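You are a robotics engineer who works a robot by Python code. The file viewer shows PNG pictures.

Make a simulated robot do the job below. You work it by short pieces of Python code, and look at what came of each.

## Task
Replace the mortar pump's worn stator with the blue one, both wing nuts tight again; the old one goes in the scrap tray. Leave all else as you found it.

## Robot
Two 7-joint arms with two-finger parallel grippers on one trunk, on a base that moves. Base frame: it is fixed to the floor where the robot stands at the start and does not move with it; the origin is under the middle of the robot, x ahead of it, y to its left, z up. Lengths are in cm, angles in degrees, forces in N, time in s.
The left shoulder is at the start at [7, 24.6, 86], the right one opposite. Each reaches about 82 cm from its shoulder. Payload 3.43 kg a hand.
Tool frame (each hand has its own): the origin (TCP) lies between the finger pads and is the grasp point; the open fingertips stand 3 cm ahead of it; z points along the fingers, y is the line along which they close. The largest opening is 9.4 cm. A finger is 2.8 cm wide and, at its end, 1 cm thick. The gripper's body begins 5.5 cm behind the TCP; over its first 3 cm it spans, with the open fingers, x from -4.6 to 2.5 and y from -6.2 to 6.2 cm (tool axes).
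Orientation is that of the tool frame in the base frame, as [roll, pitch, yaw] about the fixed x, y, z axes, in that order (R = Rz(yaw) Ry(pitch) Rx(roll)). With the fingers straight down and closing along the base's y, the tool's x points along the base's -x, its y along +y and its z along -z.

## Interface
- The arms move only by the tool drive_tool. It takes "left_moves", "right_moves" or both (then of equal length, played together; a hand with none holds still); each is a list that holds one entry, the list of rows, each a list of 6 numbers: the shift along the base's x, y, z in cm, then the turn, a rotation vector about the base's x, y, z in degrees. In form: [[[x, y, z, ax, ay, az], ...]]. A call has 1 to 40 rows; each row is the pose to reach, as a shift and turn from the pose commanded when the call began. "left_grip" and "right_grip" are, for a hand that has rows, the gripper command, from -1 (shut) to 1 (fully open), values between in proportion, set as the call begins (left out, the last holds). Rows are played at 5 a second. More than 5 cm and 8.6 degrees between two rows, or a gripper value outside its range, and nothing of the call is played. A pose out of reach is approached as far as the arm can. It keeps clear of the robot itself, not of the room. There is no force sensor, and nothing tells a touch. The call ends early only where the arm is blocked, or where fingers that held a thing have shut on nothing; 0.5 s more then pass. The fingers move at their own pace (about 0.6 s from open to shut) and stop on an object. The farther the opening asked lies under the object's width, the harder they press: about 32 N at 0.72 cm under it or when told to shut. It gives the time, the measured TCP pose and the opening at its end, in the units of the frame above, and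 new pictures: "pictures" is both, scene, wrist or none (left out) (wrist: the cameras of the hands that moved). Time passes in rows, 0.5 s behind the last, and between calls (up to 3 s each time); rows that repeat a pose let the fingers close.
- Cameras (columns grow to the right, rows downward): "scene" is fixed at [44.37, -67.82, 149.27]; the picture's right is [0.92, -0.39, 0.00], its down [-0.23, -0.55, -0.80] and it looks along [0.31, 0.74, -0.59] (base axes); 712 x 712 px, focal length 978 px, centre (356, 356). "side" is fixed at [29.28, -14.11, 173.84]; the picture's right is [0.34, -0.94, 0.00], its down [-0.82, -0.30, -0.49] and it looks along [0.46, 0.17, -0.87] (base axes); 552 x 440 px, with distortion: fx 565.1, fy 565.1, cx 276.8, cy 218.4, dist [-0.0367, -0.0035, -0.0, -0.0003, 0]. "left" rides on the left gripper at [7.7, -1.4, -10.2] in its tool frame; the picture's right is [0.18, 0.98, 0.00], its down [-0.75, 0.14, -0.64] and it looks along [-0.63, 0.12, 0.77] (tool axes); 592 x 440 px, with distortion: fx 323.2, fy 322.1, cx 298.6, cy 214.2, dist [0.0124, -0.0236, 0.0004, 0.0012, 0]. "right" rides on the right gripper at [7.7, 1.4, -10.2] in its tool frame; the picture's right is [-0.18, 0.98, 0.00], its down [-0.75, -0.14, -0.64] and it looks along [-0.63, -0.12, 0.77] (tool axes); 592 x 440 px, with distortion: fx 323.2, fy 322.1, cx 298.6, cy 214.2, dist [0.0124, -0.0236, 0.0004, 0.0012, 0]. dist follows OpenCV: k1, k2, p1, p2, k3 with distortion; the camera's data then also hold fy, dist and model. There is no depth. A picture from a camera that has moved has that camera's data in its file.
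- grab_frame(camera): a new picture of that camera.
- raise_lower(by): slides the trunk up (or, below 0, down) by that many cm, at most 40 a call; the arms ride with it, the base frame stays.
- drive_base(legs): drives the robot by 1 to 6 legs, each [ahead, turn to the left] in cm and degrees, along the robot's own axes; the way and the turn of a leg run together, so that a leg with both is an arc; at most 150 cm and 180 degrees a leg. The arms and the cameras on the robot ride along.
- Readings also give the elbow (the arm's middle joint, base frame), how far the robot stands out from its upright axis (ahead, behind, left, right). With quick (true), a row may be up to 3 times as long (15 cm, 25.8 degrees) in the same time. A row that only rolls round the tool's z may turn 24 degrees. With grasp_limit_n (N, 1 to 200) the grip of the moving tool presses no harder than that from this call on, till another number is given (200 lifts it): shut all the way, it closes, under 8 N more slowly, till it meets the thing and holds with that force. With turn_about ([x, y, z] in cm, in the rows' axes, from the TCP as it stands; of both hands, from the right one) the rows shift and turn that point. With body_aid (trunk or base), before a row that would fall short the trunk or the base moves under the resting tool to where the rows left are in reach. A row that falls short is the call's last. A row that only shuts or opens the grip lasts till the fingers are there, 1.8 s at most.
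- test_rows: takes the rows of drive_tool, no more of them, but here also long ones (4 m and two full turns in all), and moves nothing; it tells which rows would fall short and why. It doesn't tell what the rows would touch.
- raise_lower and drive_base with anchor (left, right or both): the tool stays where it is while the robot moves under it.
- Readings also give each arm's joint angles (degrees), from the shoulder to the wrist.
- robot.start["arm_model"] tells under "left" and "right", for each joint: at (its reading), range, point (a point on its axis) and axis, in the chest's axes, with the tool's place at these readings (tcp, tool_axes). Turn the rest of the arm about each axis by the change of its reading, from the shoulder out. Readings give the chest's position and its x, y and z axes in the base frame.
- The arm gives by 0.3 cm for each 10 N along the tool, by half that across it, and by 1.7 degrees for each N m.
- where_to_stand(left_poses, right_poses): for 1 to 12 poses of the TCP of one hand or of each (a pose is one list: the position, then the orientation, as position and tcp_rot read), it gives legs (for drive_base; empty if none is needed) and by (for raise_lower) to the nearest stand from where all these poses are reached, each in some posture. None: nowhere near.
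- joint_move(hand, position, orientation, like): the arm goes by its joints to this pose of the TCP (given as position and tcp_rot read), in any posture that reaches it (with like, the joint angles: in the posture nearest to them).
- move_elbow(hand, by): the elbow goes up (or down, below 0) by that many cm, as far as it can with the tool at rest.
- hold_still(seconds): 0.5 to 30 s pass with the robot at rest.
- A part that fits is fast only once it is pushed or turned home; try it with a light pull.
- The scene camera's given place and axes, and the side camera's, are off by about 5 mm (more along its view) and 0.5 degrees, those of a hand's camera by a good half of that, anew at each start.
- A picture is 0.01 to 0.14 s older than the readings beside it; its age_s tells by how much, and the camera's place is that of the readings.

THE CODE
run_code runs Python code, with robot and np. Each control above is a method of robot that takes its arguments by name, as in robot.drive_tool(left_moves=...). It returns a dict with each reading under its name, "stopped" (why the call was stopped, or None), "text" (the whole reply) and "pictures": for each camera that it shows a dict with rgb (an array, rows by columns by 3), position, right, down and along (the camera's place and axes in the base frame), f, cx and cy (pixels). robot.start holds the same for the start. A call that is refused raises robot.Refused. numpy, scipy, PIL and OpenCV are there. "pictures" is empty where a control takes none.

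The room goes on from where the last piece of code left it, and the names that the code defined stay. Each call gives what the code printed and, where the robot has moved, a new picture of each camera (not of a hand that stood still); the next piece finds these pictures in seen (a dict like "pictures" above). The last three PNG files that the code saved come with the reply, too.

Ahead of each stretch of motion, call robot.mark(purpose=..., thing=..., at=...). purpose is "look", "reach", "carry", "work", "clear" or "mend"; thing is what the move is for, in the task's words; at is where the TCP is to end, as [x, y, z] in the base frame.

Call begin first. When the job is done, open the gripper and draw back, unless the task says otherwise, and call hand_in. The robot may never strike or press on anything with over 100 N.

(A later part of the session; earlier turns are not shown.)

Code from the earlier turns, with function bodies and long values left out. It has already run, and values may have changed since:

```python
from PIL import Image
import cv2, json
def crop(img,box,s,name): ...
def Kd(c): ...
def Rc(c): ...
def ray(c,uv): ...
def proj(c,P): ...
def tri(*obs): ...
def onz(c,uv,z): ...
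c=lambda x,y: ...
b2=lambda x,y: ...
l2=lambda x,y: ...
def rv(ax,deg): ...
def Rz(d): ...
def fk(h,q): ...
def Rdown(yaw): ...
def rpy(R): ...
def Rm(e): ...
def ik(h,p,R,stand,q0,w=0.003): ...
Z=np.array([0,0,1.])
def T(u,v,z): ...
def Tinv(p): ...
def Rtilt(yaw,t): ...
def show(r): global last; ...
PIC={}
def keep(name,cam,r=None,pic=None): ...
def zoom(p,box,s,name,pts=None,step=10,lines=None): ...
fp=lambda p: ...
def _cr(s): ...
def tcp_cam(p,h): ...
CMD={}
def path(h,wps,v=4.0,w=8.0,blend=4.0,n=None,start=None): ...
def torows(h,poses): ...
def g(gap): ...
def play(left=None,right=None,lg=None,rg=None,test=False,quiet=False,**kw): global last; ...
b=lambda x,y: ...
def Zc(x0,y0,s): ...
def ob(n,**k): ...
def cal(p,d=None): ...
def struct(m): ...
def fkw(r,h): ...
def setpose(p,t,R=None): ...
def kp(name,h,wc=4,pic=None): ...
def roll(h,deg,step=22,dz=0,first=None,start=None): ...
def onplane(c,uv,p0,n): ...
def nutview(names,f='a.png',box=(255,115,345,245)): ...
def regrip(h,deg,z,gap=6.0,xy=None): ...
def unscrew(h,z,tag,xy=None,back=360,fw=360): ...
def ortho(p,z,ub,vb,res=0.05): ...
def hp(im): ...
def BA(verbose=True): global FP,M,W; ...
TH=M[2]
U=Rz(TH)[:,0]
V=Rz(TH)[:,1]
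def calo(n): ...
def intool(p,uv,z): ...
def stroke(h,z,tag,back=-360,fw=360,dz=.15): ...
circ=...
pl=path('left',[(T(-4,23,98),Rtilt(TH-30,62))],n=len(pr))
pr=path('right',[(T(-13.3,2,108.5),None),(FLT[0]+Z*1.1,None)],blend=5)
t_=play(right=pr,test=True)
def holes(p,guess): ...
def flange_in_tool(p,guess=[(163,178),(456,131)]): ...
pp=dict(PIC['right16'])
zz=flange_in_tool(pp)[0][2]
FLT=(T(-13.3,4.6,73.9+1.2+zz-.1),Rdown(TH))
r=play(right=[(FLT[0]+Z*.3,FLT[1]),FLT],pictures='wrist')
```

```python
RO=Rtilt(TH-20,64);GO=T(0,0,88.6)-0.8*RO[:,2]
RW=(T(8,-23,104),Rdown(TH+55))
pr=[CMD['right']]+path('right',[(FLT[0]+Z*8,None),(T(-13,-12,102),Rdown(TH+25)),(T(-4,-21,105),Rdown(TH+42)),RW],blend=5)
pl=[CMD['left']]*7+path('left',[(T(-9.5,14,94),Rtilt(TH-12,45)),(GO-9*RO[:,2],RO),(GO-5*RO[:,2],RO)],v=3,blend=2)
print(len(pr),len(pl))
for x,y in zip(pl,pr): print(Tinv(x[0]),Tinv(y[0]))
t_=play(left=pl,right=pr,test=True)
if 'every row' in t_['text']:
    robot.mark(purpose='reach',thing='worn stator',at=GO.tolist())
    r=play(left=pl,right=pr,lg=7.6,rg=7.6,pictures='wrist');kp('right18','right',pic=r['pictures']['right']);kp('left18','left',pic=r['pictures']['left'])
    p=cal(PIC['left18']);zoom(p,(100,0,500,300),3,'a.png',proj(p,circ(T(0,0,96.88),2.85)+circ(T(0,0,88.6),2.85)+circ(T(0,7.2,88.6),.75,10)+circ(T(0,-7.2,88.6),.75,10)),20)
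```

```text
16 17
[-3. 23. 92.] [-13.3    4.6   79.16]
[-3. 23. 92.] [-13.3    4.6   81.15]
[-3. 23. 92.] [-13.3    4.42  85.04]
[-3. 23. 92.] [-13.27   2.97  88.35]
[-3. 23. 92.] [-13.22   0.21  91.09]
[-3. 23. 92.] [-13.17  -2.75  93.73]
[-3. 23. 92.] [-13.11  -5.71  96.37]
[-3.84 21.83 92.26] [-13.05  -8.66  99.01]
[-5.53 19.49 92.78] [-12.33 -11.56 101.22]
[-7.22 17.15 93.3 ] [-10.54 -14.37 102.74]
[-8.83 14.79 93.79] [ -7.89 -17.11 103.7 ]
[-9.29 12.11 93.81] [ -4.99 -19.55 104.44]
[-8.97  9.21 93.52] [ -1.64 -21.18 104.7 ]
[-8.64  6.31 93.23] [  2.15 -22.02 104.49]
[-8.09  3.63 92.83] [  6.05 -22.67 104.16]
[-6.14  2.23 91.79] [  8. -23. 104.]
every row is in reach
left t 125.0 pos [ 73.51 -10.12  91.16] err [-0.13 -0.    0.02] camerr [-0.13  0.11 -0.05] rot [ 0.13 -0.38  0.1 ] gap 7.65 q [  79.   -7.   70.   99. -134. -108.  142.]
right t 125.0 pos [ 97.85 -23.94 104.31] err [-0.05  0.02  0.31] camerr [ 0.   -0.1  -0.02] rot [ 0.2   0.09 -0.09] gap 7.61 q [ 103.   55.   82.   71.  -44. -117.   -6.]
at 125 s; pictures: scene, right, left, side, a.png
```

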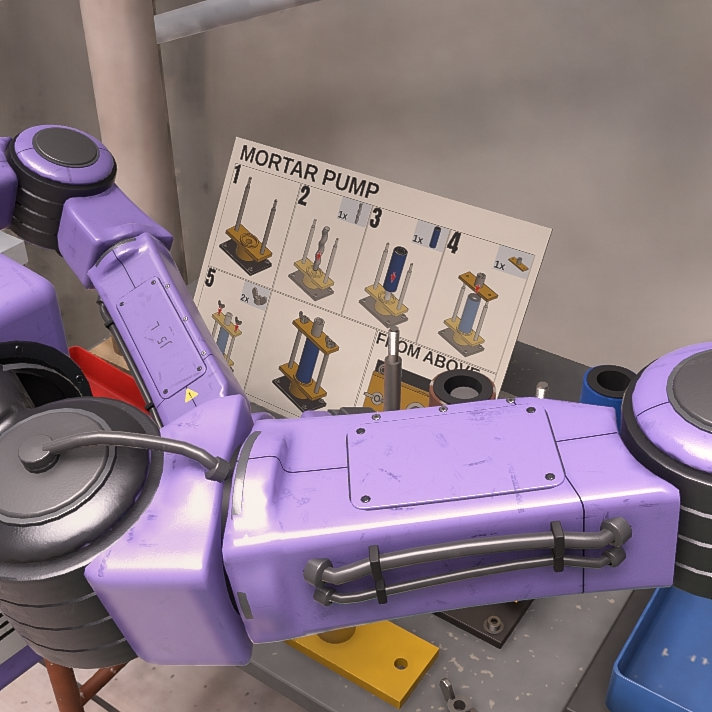

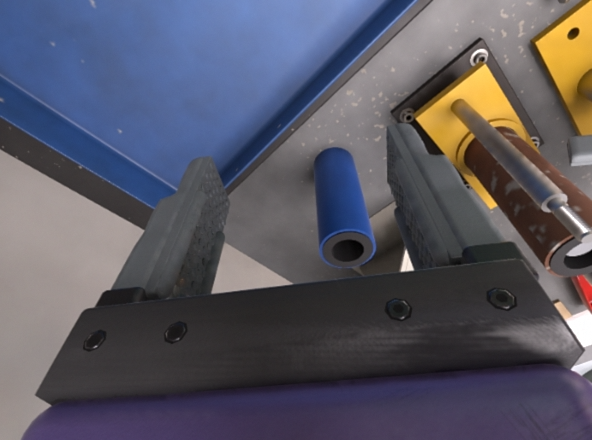

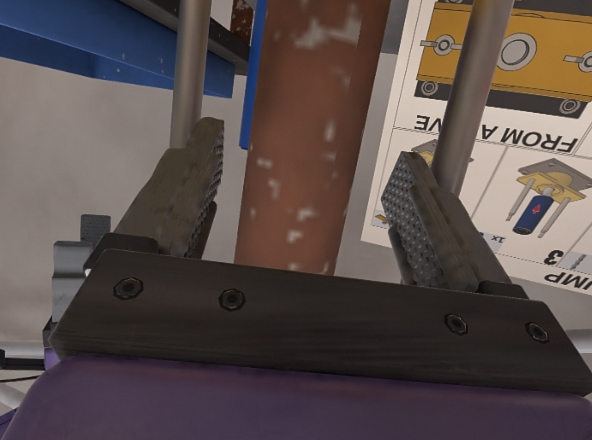

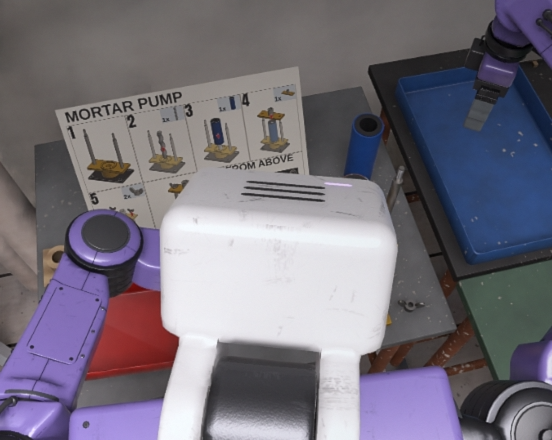

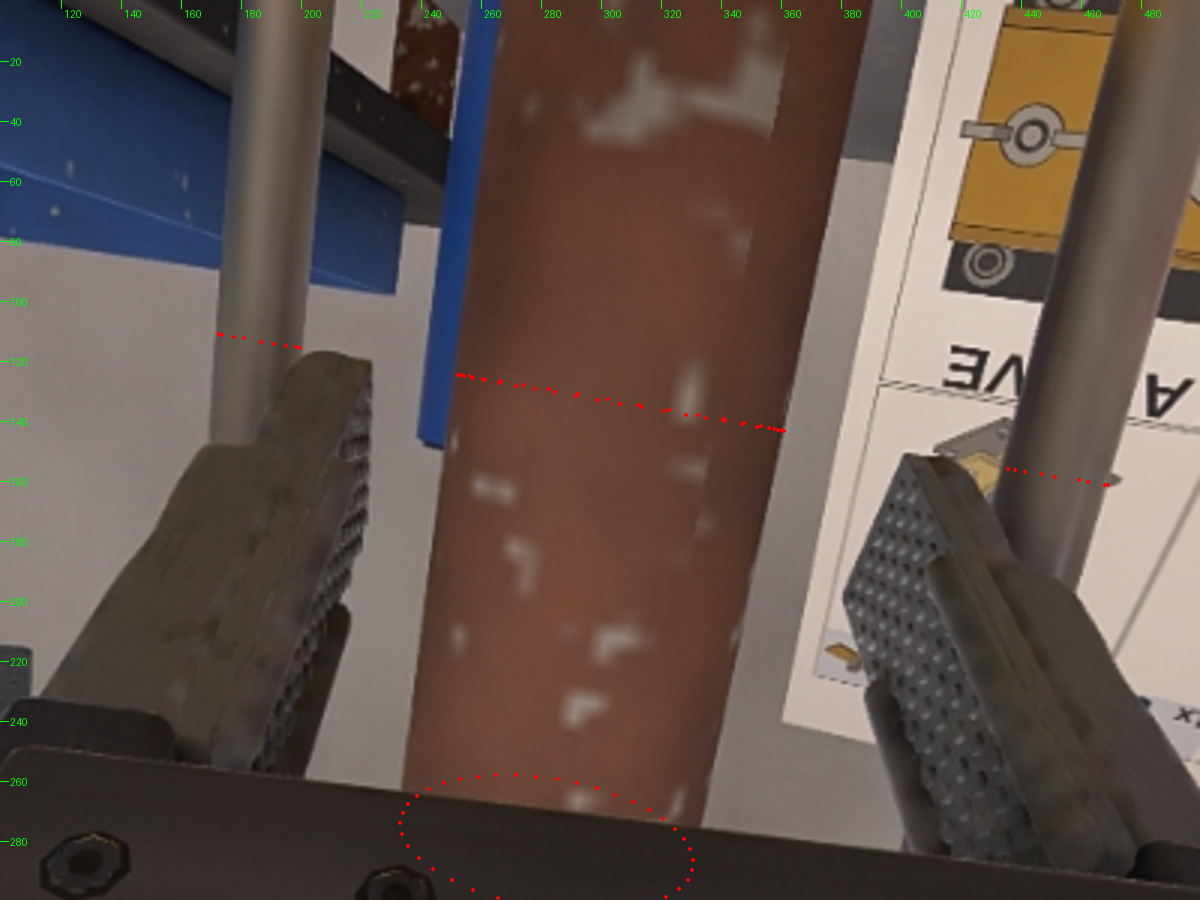

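```python
r=play(left=path('left',[(GO,RO)],v=2))
r=play(left=[CMD['left']],lg=0,pictures='wrist');kp('left19','left',pic=r['pictures']['left'])
robot.mark(purpose='work',thing='worn stator',at=(GO+Z*22).tolist())
r=play(left=[(GO+Z*d,RO) for d in(.2,.6,1.2,1.8,2.3,2.5)],pictures='wrist');kp('left20','left',pic=r['pictures']['left'])
f=robot.grab_frame(camera='right');kp('right20','right',pic=f['pictures']['right'])
zoom(PIC['right20'],(380,20,592,300),4,'a.png')
Image.fromarray(np.hstack([PIC['left19']['rgb'],PIC['left20']['rgb']])).save('b.png')
```

```text
left t 126.4 pos [77.85 -9.02 88.89] err [-0.17  0.1  -0.06] camerr None rot [ 0.09 -0.39  0.01] gap 7.65 q [  80.  -10.   67.   89. -138.  -96.  138.]
left t 127.4 pos [77.88 -9.13 88.95] err [-0.14 -0.01 -0.  ] camerr [-0.15 -0.15 -0.13] rot [ 0.36 -0.23 -0.06] gap 6.07 q [  80.  -10.   67.   89. -138.  -96.  138.]
left t 128.9 pos [77.87 -9.24 91.34] err [-0.15 -0.12 -0.11] camerr [-0.11 -0.01 -0.15] rot [ 0.21 -0.16 -0.03] gap 6.07 q [  81.   -8.   70.   92. -135.  -98.  136.]
at 129 s; pictures: scene, left, side, a.png, b.png
```

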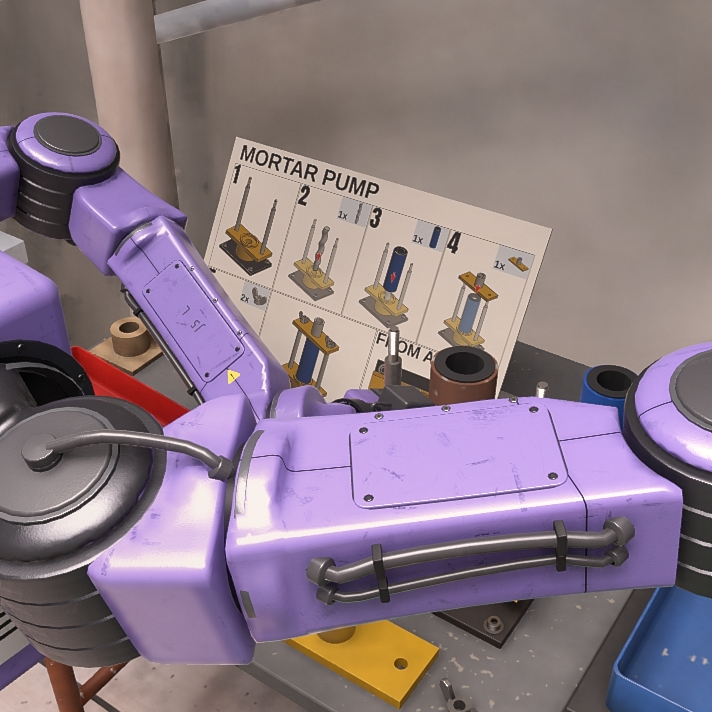

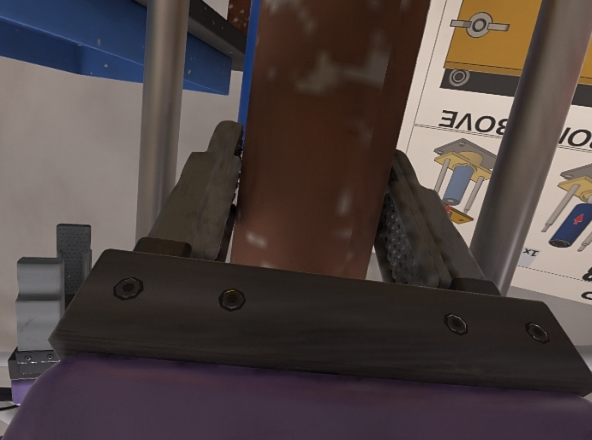

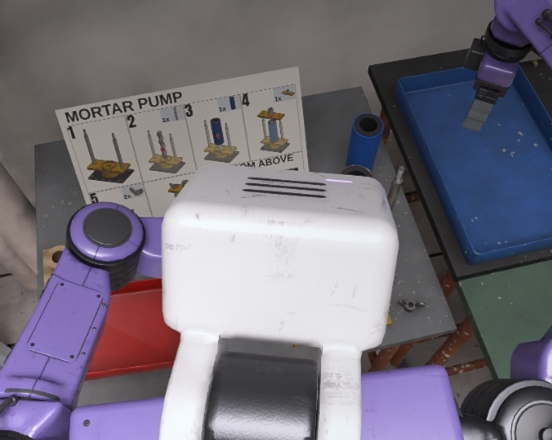

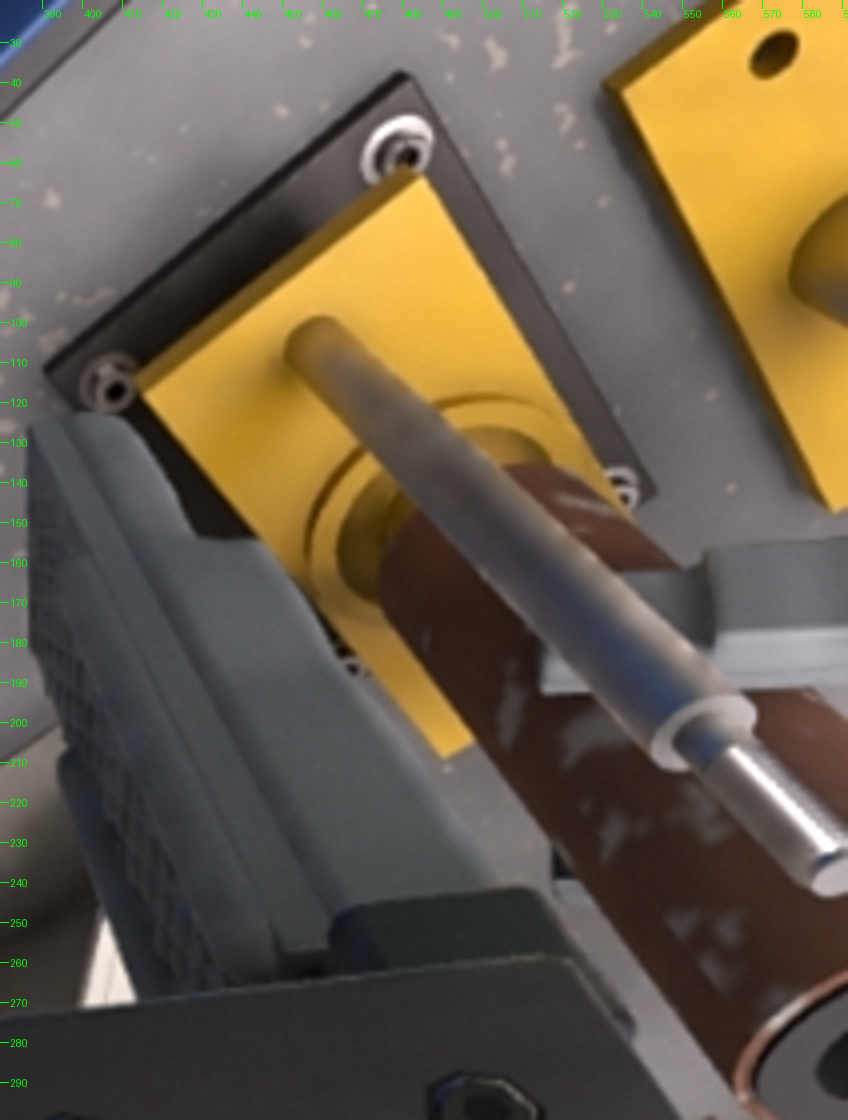

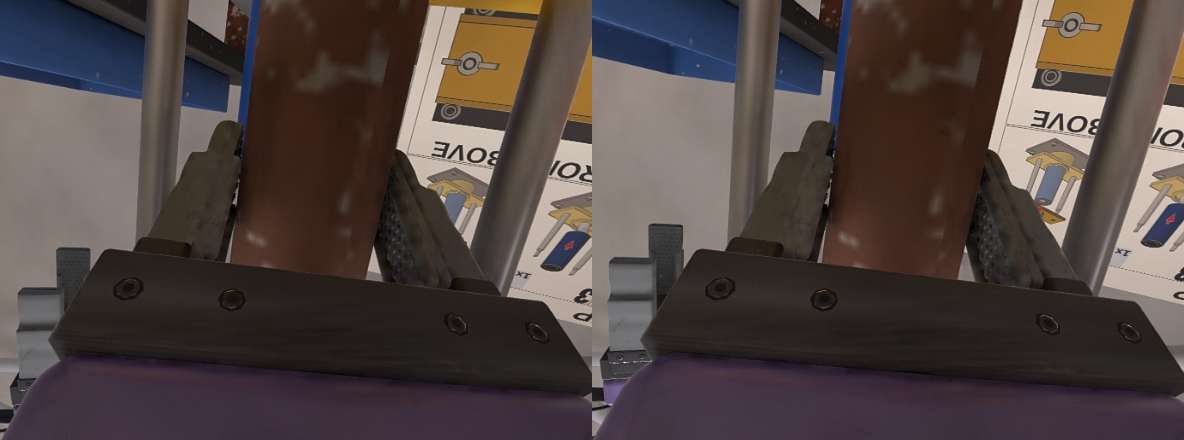

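```python
pl=path('left',[(GO+Z*22+[.1,.05,0],RO)],v=2.2)
t_=play(left=pl,test=True)
if 'every row' in t_['text']:
    r=play(left=pl,pictures='wrist');kp('left21','left',pic=r['pictures']['left'])
    f=robot.grab_frame(camera='right');kp('right21','right',pic=f['pictures']['right'])
    zoom(PIC['right21'],(380,20,592,300),4,'a.png')
```

```text
every row is in reach
left t 131.5 pos [ 77.91  -9.22 111.05] err [-0.21 -0.15  0.1 ] camerr [-0.22 -0.08  0.05] rot [ 0.26 -0.15 -0.04] gap 6.07 q [  95.   -5.   92.   99. -113. -110.  124.]
at 131 s; pictures: scene, left, side, a.png
```

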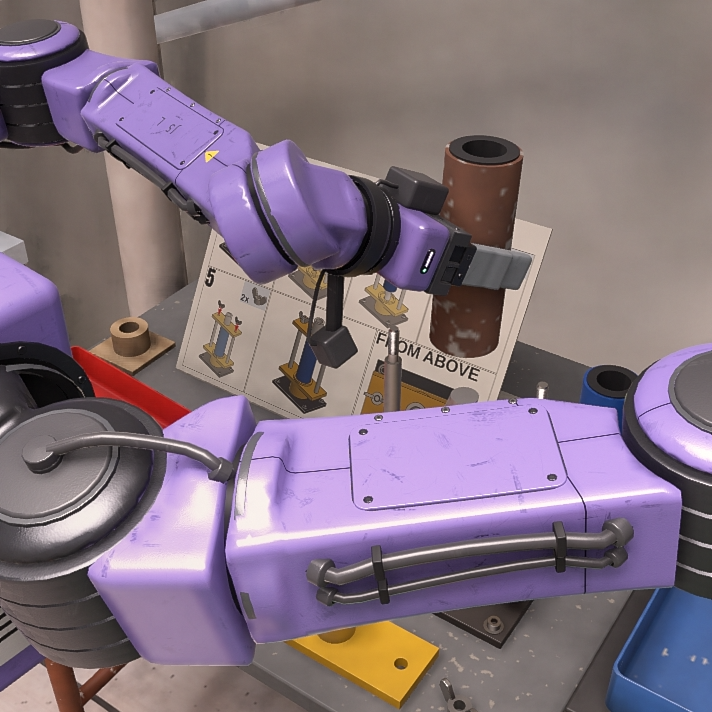

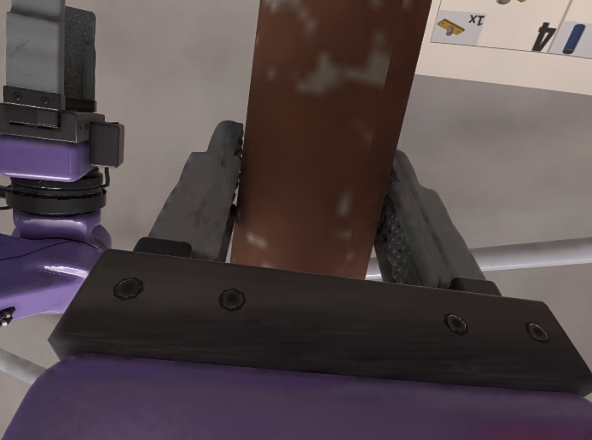

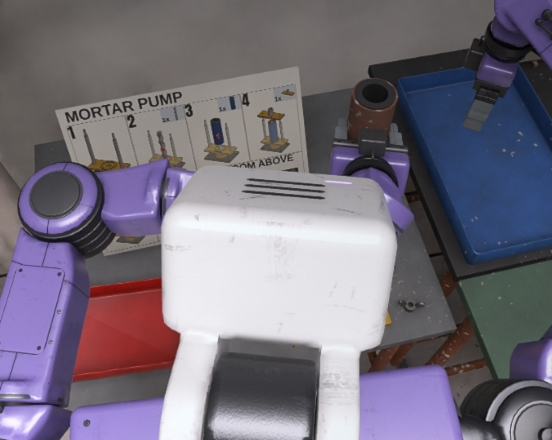

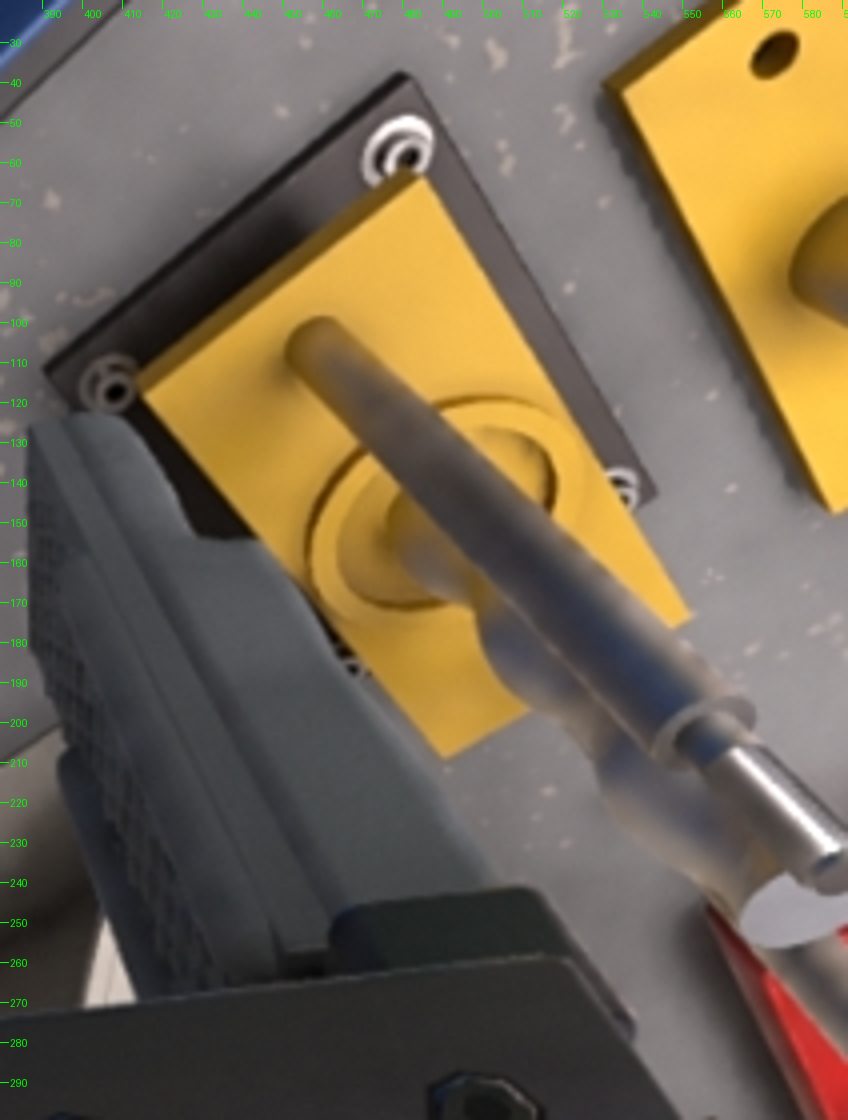

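```python
for k in('scene','side'): keep(k+'21',k)
RT=Rtilt(TH-95,-26);GT=T(-7,43.9,77.15)-0.8*RT[:,2]
pl=path('left',[(T(-1,15,111.5),Rtilt(TH-35,42)),(T(-4,33,101),Rtilt(TH-68,2)),(GT+Z*9,RT),(GT+Z*2.5,RT)],v=3.2,w=7.5,blend=4)
BL=W['blue'].copy()
pr=path('right',[(BL+Z*6.5,Rdown(TH+55))],v=2.5);pr=[CMD['right']]*(len(pl)-len(pr))+pr
print(len(pl));t_=play(left=pl,right=pr,test=True)
if 'every row' in t_['text']:
    robot.mark(purpose='carry',thing='worn stator',at=GT.tolist())
    r=play(left=pl,right=pr,pictures='wrist');kp('right22','right',pic=r['pictures']['right']);kp('left22','left',pic=r['pictures']['left'])
    print('right elbow',Tinv(r['right_elbow']))
    p=cal(PIC['right22']);zoom(p,(180,0,420,240),4,'a.png',proj(p,circ(BL,2.87)+circ(BL,1.6)+circ(np.r_[BL[:2],73.9],2.87)),20)
    Image.fromarray(np.hstack([PIC['left21']['rgb'],PIC['left22']['rgb']])).save('b.png')
```

```text
21
every row is in reach
left t 136.9 pos [49.21 23.81 80.33] err [-0.02 -0.03 -0.04] camerr [-0.1  -0.08 -0.06] rot [-0.13  0.03  0.15] gap 6.03 q [  63.   53.   85.  122.  -81. -127.   29.]
right t 136.9 pos [96.77 -7.09 97.46] err [-0.07 -0.08  0.22] camerr [-0.13 -0.11  0.01] rot [ 0.1   0.1  -0.09] gap 7.61 q [  95.   30.   80.   56.  -49. -105.   -3.]
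right elbow [-16.72 -16.59 118.06]
at 137 s; pictures: scene, right, left, side, a.png, b.png
```

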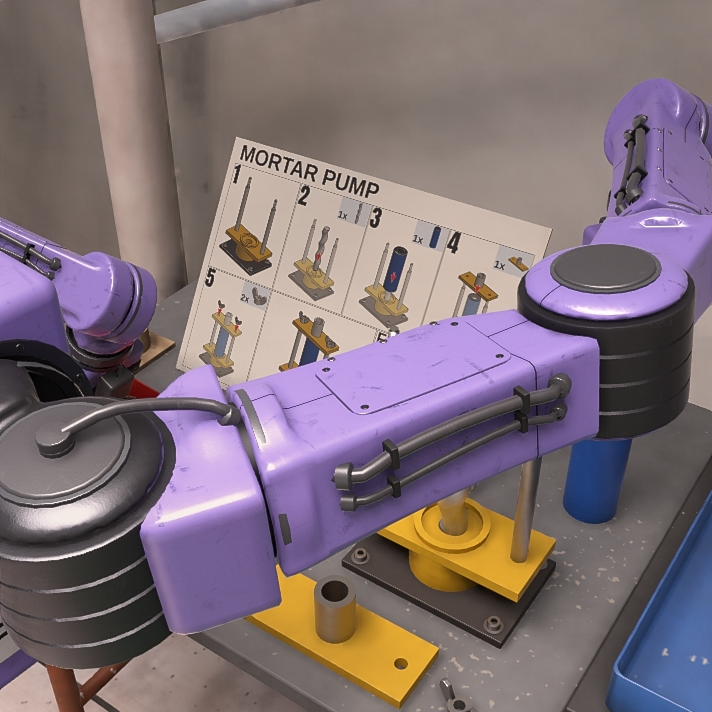

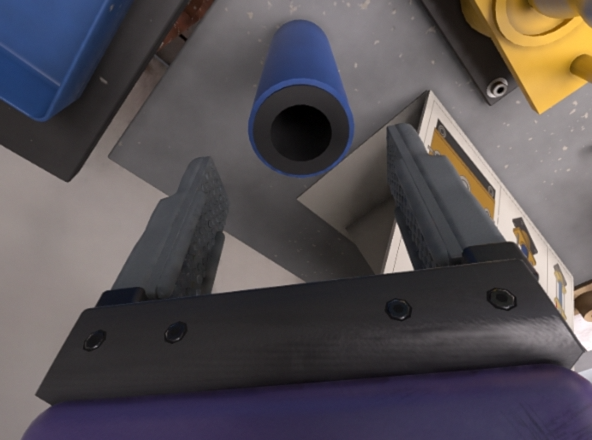

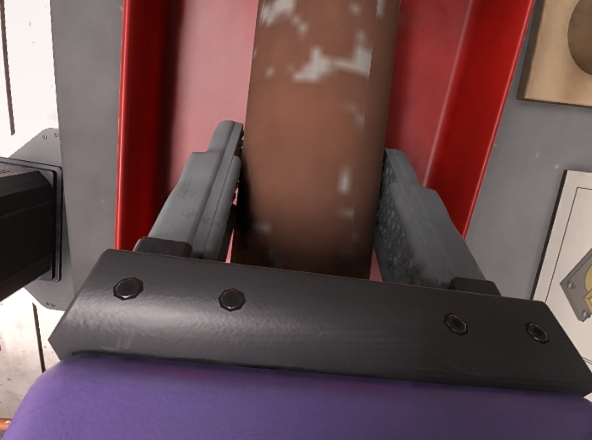

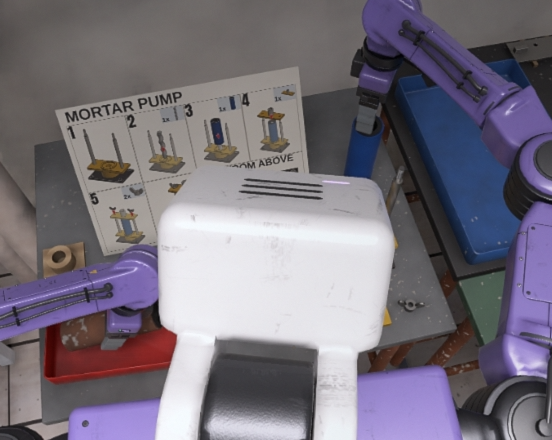

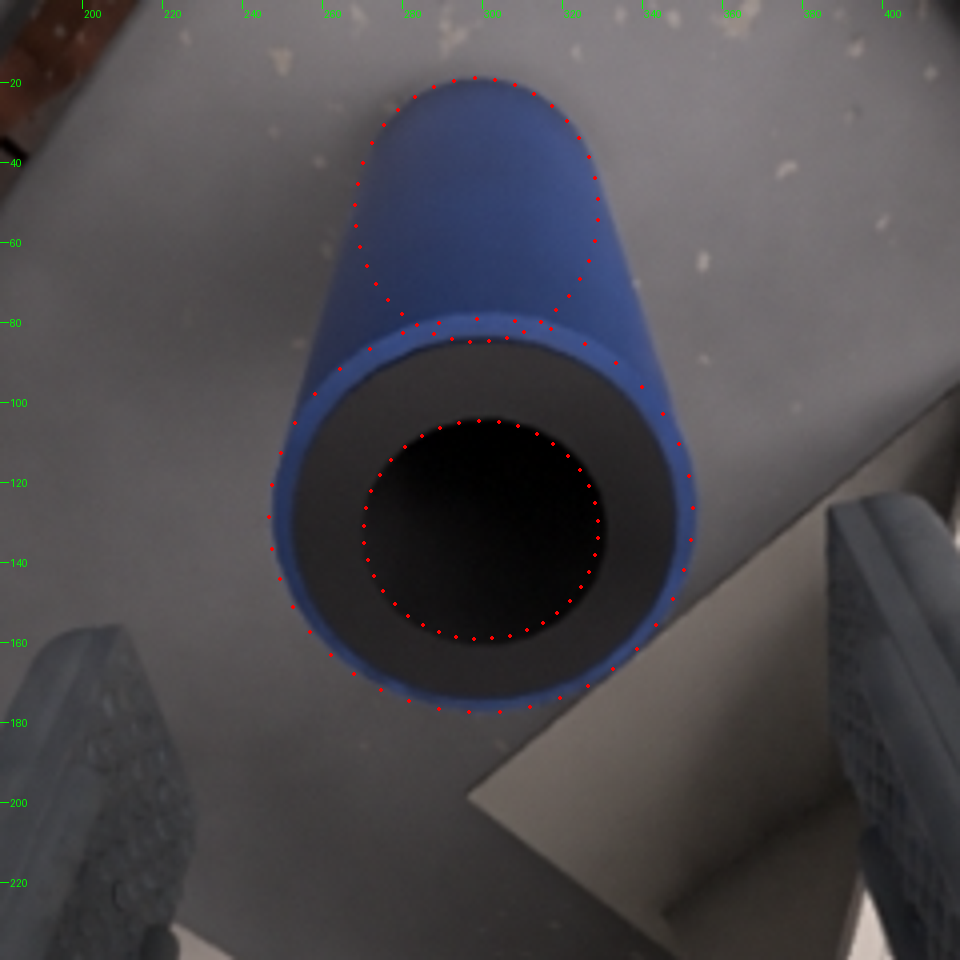

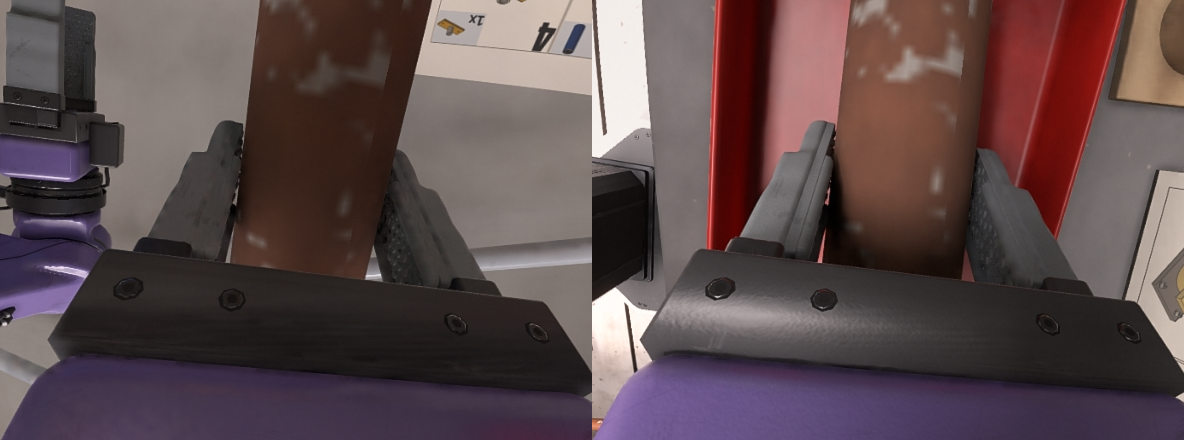

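```python
def cyl_axis(p,L,R_,rad=2.87):
    q=cal(p);o=q['position'];ns=[]
    for (a_,b_),other in((L,R_[0]),(R_,L[0])):
        n=np.cross(ray(q,a_)[1],ray(q,b_)[1]);n/=np.linalg.norm(n);n*=np.sign(n@ray(q,other)[1]);ns.append(n)
    d=np.cross(*ns);d/=np.linalg.norm(d)
    P=np.linalg.solve(np.array([ns[0],ns[1],d]),[ns[0]@o+rad,ns[1]@o+rad,d@(p['tp']+.8*p['tR'][:,2])]);return P,d
def edge(p,u,v,w=7):
    im=cv2.GaussianBlur(p['rgb'].astype(float),(0,0),.8)[v-2:v+3].mean(0);gq=np.linalg.norm(im[u-w+1:u+w+2]-im[u-w-1:u+w],axis=1);i=int(np.clip(np.argmax(gq),1,len(gq)-2))
    return (u-w+i+.5*(gq[i-1]-gq[i+1])/(gq[i-1]-2*gq[i]+gq[i+1]),v)
for n,E in(('left21',[(259,10),(246,115),(428,10),(401,130)]),('left22',[(258,10),(246,115),(399,10),(386,130)])):
    p=PIC[n];e=[edge(p,*x) for x in E];P,d=cyl_axis(p,e[:2],e[2:]);print(n,np.array(e).ravel(),Tinv(P),d@U,d@V,d[2],p['tR'].T@(P-p['tp']),Tinv(P+8.5*d),Tinv(P-8.5*d))
keep('side22','side');zoom(PIC['side22'],(30,240,200,400),6,'a.png')
```

```text
left21 [258.3   10.   246.18 115.   429.2   10.   400.38 130.  ] [  0.01   0.01 110.63] -0.032789093598092574 0.006427092857666157 -0.999441628019573 [0.01 0.01 0.78] [ -0.27   0.07 102.13] [  0.29  -0.04 119.12]
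left22 [256.91  10.   245.37 115.   399.73  10.   385.62 130.  ] [-7.08 43.8  79.18] 0.04976213588296519 0.9742708917028526 -0.21981801430477385 [-0.29 -0.04  1.16] [-6.66 52.08 77.31] [-7.51 35.51 81.05]
at 137 s; pictures: a.png
```

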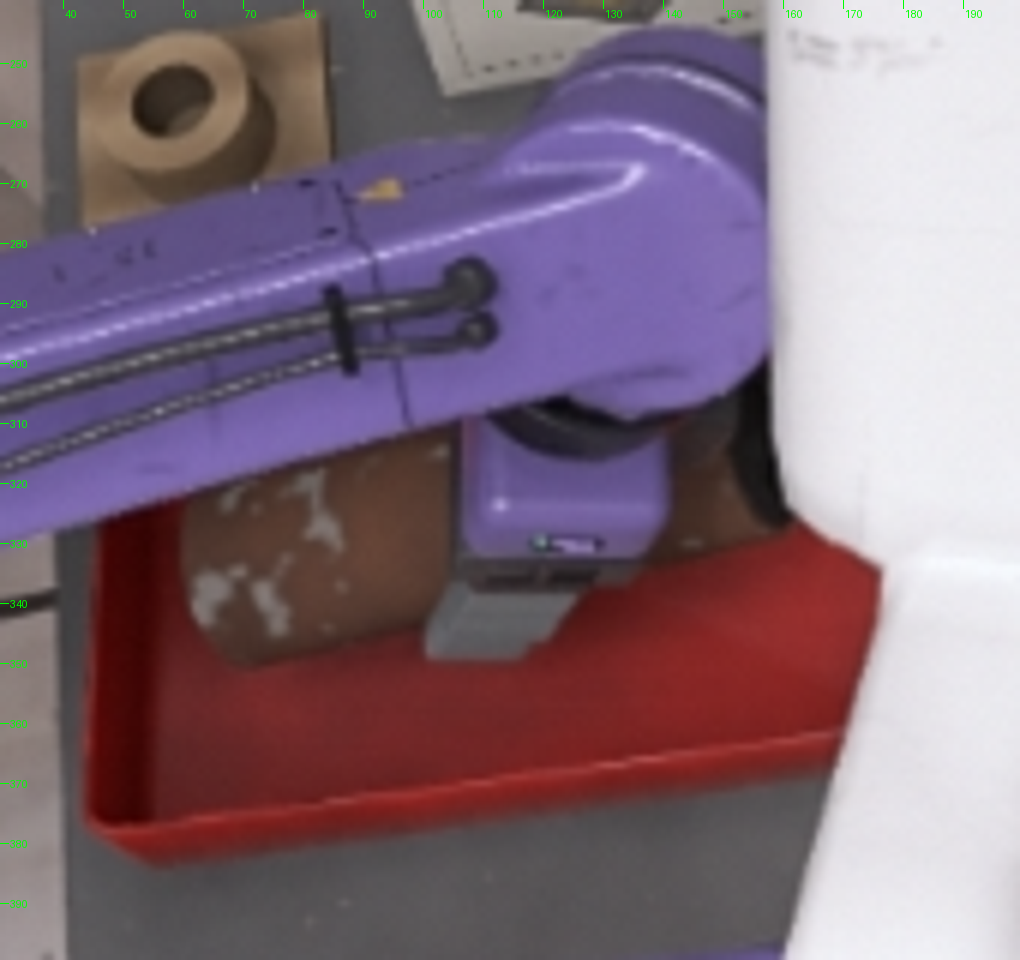

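```python
GB=np.r_[BL[:2]+[.03,.05],88.4]
pr=path('right',[(GB,None)],v=2.2)
pl=path('left',[(CMD['left'][0]-Z*2.0,None)],n=len(pr))
r=play(left=pl,right=pr,pictures='wrist');p=kp('left23','left',pic=r['pictures']['left']);kp('right23','right',pic=r['pictures']['right'])
print('right elbow',Tinv(r['right_elbow']))
```

```text
left t 138.6 pos [49.16 23.77 78.36] err [-0.07 -0.07 -0.01] camerr [-0.02  0.02 -0.11] rot [-0.22 -0.01  0.05] gap 6.03 q [  60.   52.   84.  119.  -85. -124.   27.]
right t 138.6 pos [96.86 -6.95 88.52] err [-0.01  0.01  0.12] camerr [ 0.01 -0.    0.08] rot [ 0.11  0.2  -0.09] gap 7.61 q [ 87.  27.  79.  52. -56. -94.  -9.]
right elbow [-15.91 -15.37 113.79]
at 139 s; pictures: scene, right, left, side
```

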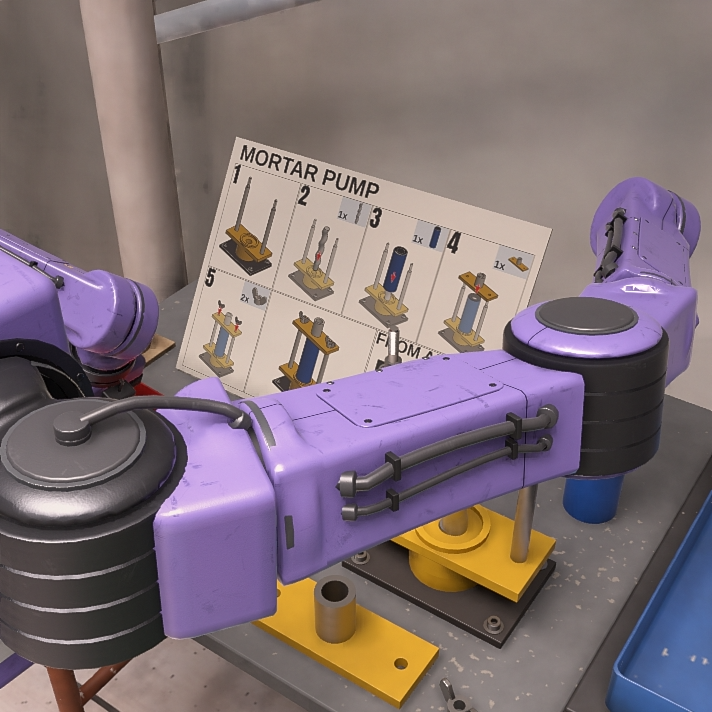

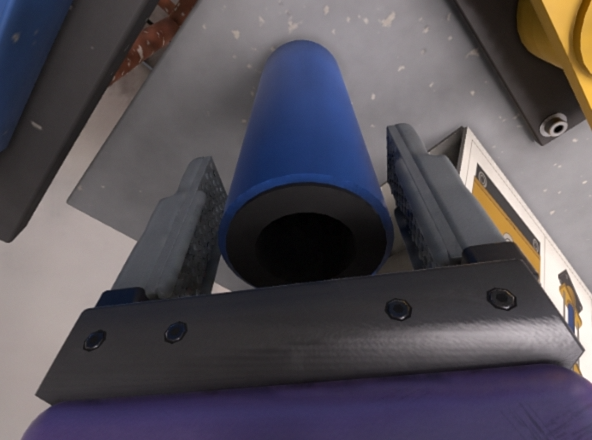

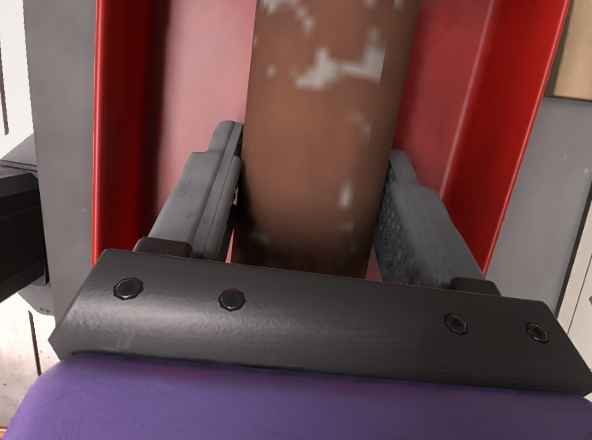

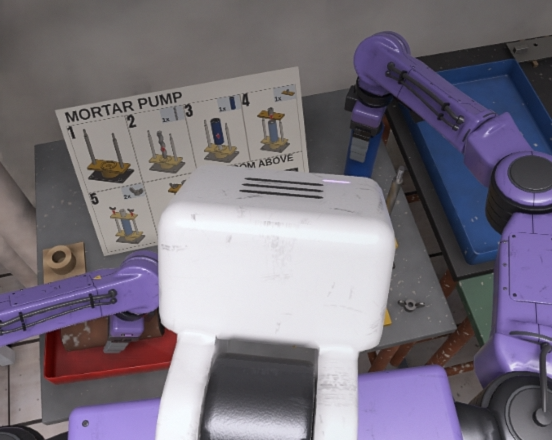

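```python
p=PIC['left23'];e=[edge(p,*x) for x in[(256,10),(245,115),(417,10),(394,130)]];P,d=cyl_axis(p,e[:2],e[2:]);print(np.array(e).ravel(),Tinv(P),Tinv(P+8.5*d),Tinv(P-8.5*d))
keep('scene23','scene')
s=cal(PIC['scene21']);zoom(s,(435,375,495,415),16,'a.png',proj(s,circ(T(0,0,95.8),1.3)))
p=cal(PIC['right21']);zoom(p,(540,205,592,275),12,'b.png',proj(p,circ(T(0,0,95.8),1.3)+[W['studR']]))
s=cal(PIC['scene23']);zoom(s,(400,490,510,570),10,'c.png',proj(s,circ(T(0,0,80.6),3.1)+circ(T(0,0,80.0),3.85)))
```

```text
[255.13  10.   244.57 115.   418.21  10.   394.34 130.  ] [-7.05 43.9  77.46] [-6.54 52.38 77.28] [-7.55 35.41 77.63]
at 139 s; pictures: a.png, b.png, c.png
```

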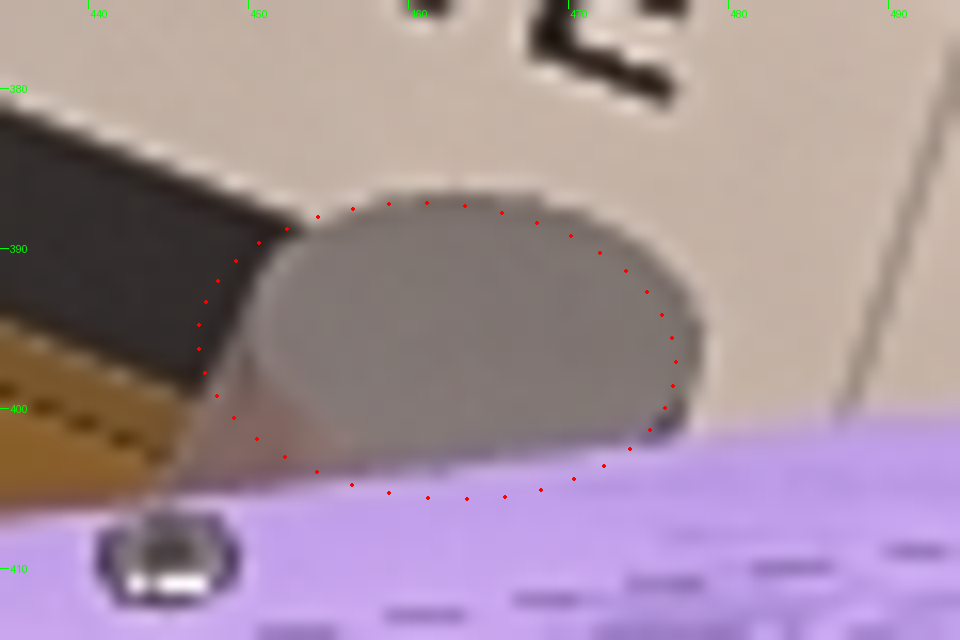

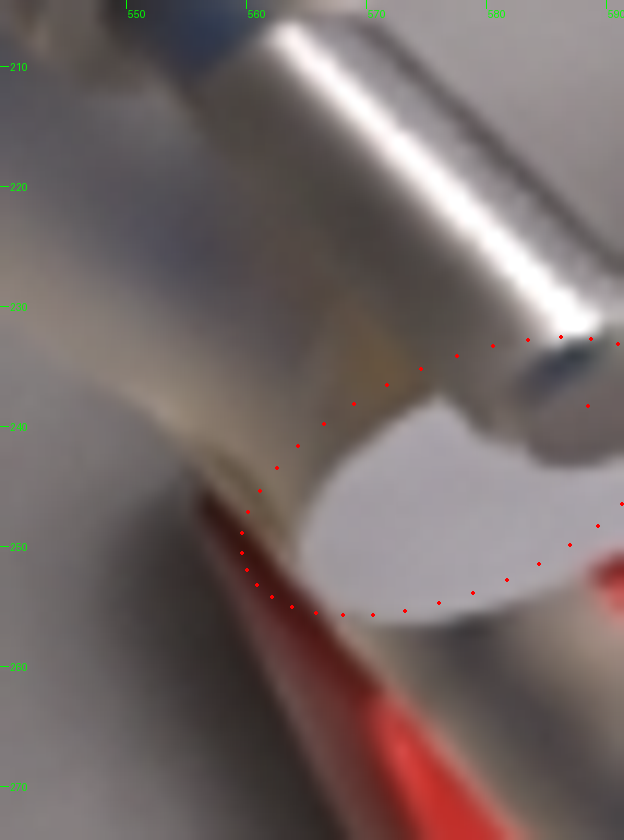

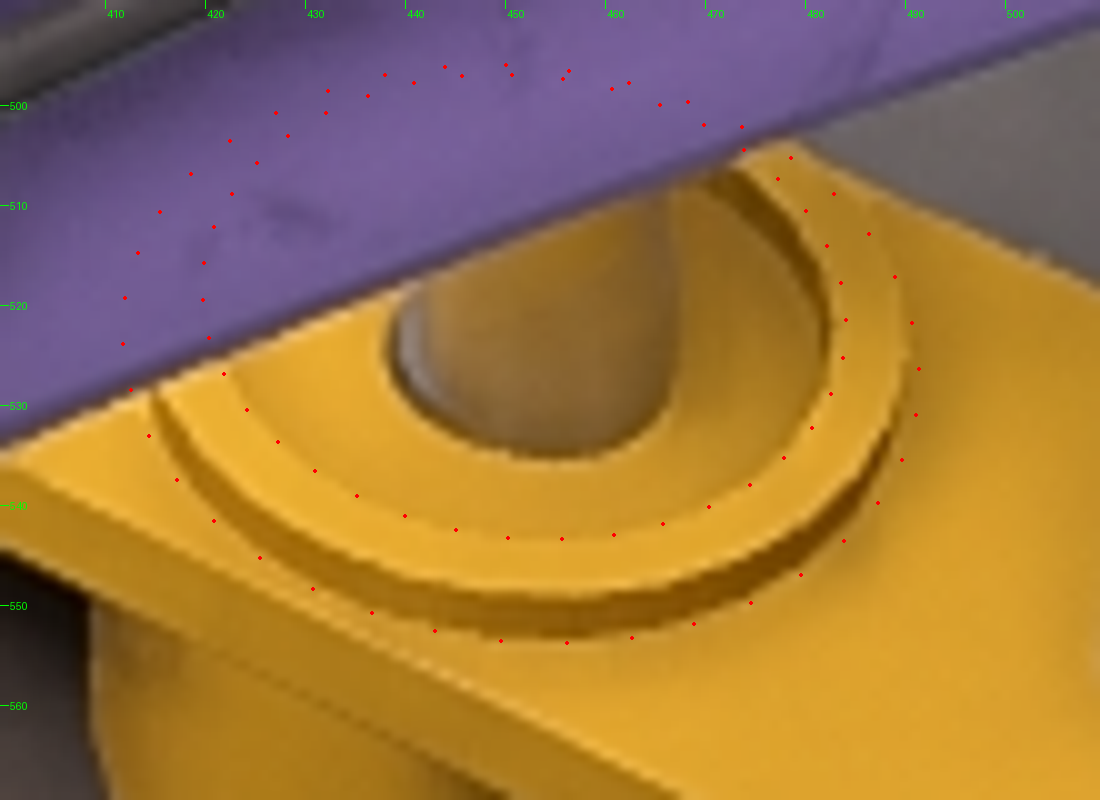

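```python
robot.mark(purpose='reach',thing='blue stator',at=GB.tolist())
r=play(left=[(CMD['left'][0]-Z*.15,CMD['left'][1])],right=[CMD['right']],lg=7.4,rg=0,pictures='wrist');kp('right24','right',pic=r['pictures']['right']);kp('left24','left',pic=r['pictures']['left'])
def bluetool(p,f,top=-2.3,dx=(0,0),bx=(0,0)):
    q=cal(p);tw=lambda x,y,z:p['tp']+p['tR']@[x,y,z]
    zoom(q,(200,0,410,300),4,f,proj(q,circ(tw(*dx,top),2.6)+circ(tw(*dx,top),1.63)+circ(tw(*bx,top+16.75),2.85)),20)
bluetool(PIC['right24'],'a.png')
```

```text
left t 139.6 pos [49.09 23.78 78.21] err [-0.14 -0.06 -0.01] camerr [-0.15  0.02 -0.16] rot [-0.22 -0.01  0.05] gap 7.44 q [  60.   52.   84.  119.  -86. -123.   27.]
right t 139.6 pos [96.64 -6.92 88.56] err [-0.23  0.04  0.16] camerr [-0.08  0.07  0.09] rot [ 0.1  -0.   -0.09] gap 5.8 q [ 87.  28.  79.  52. -56. -94.  -9.]
at 140 s; pictures: scene, right, left, side, a.png
```

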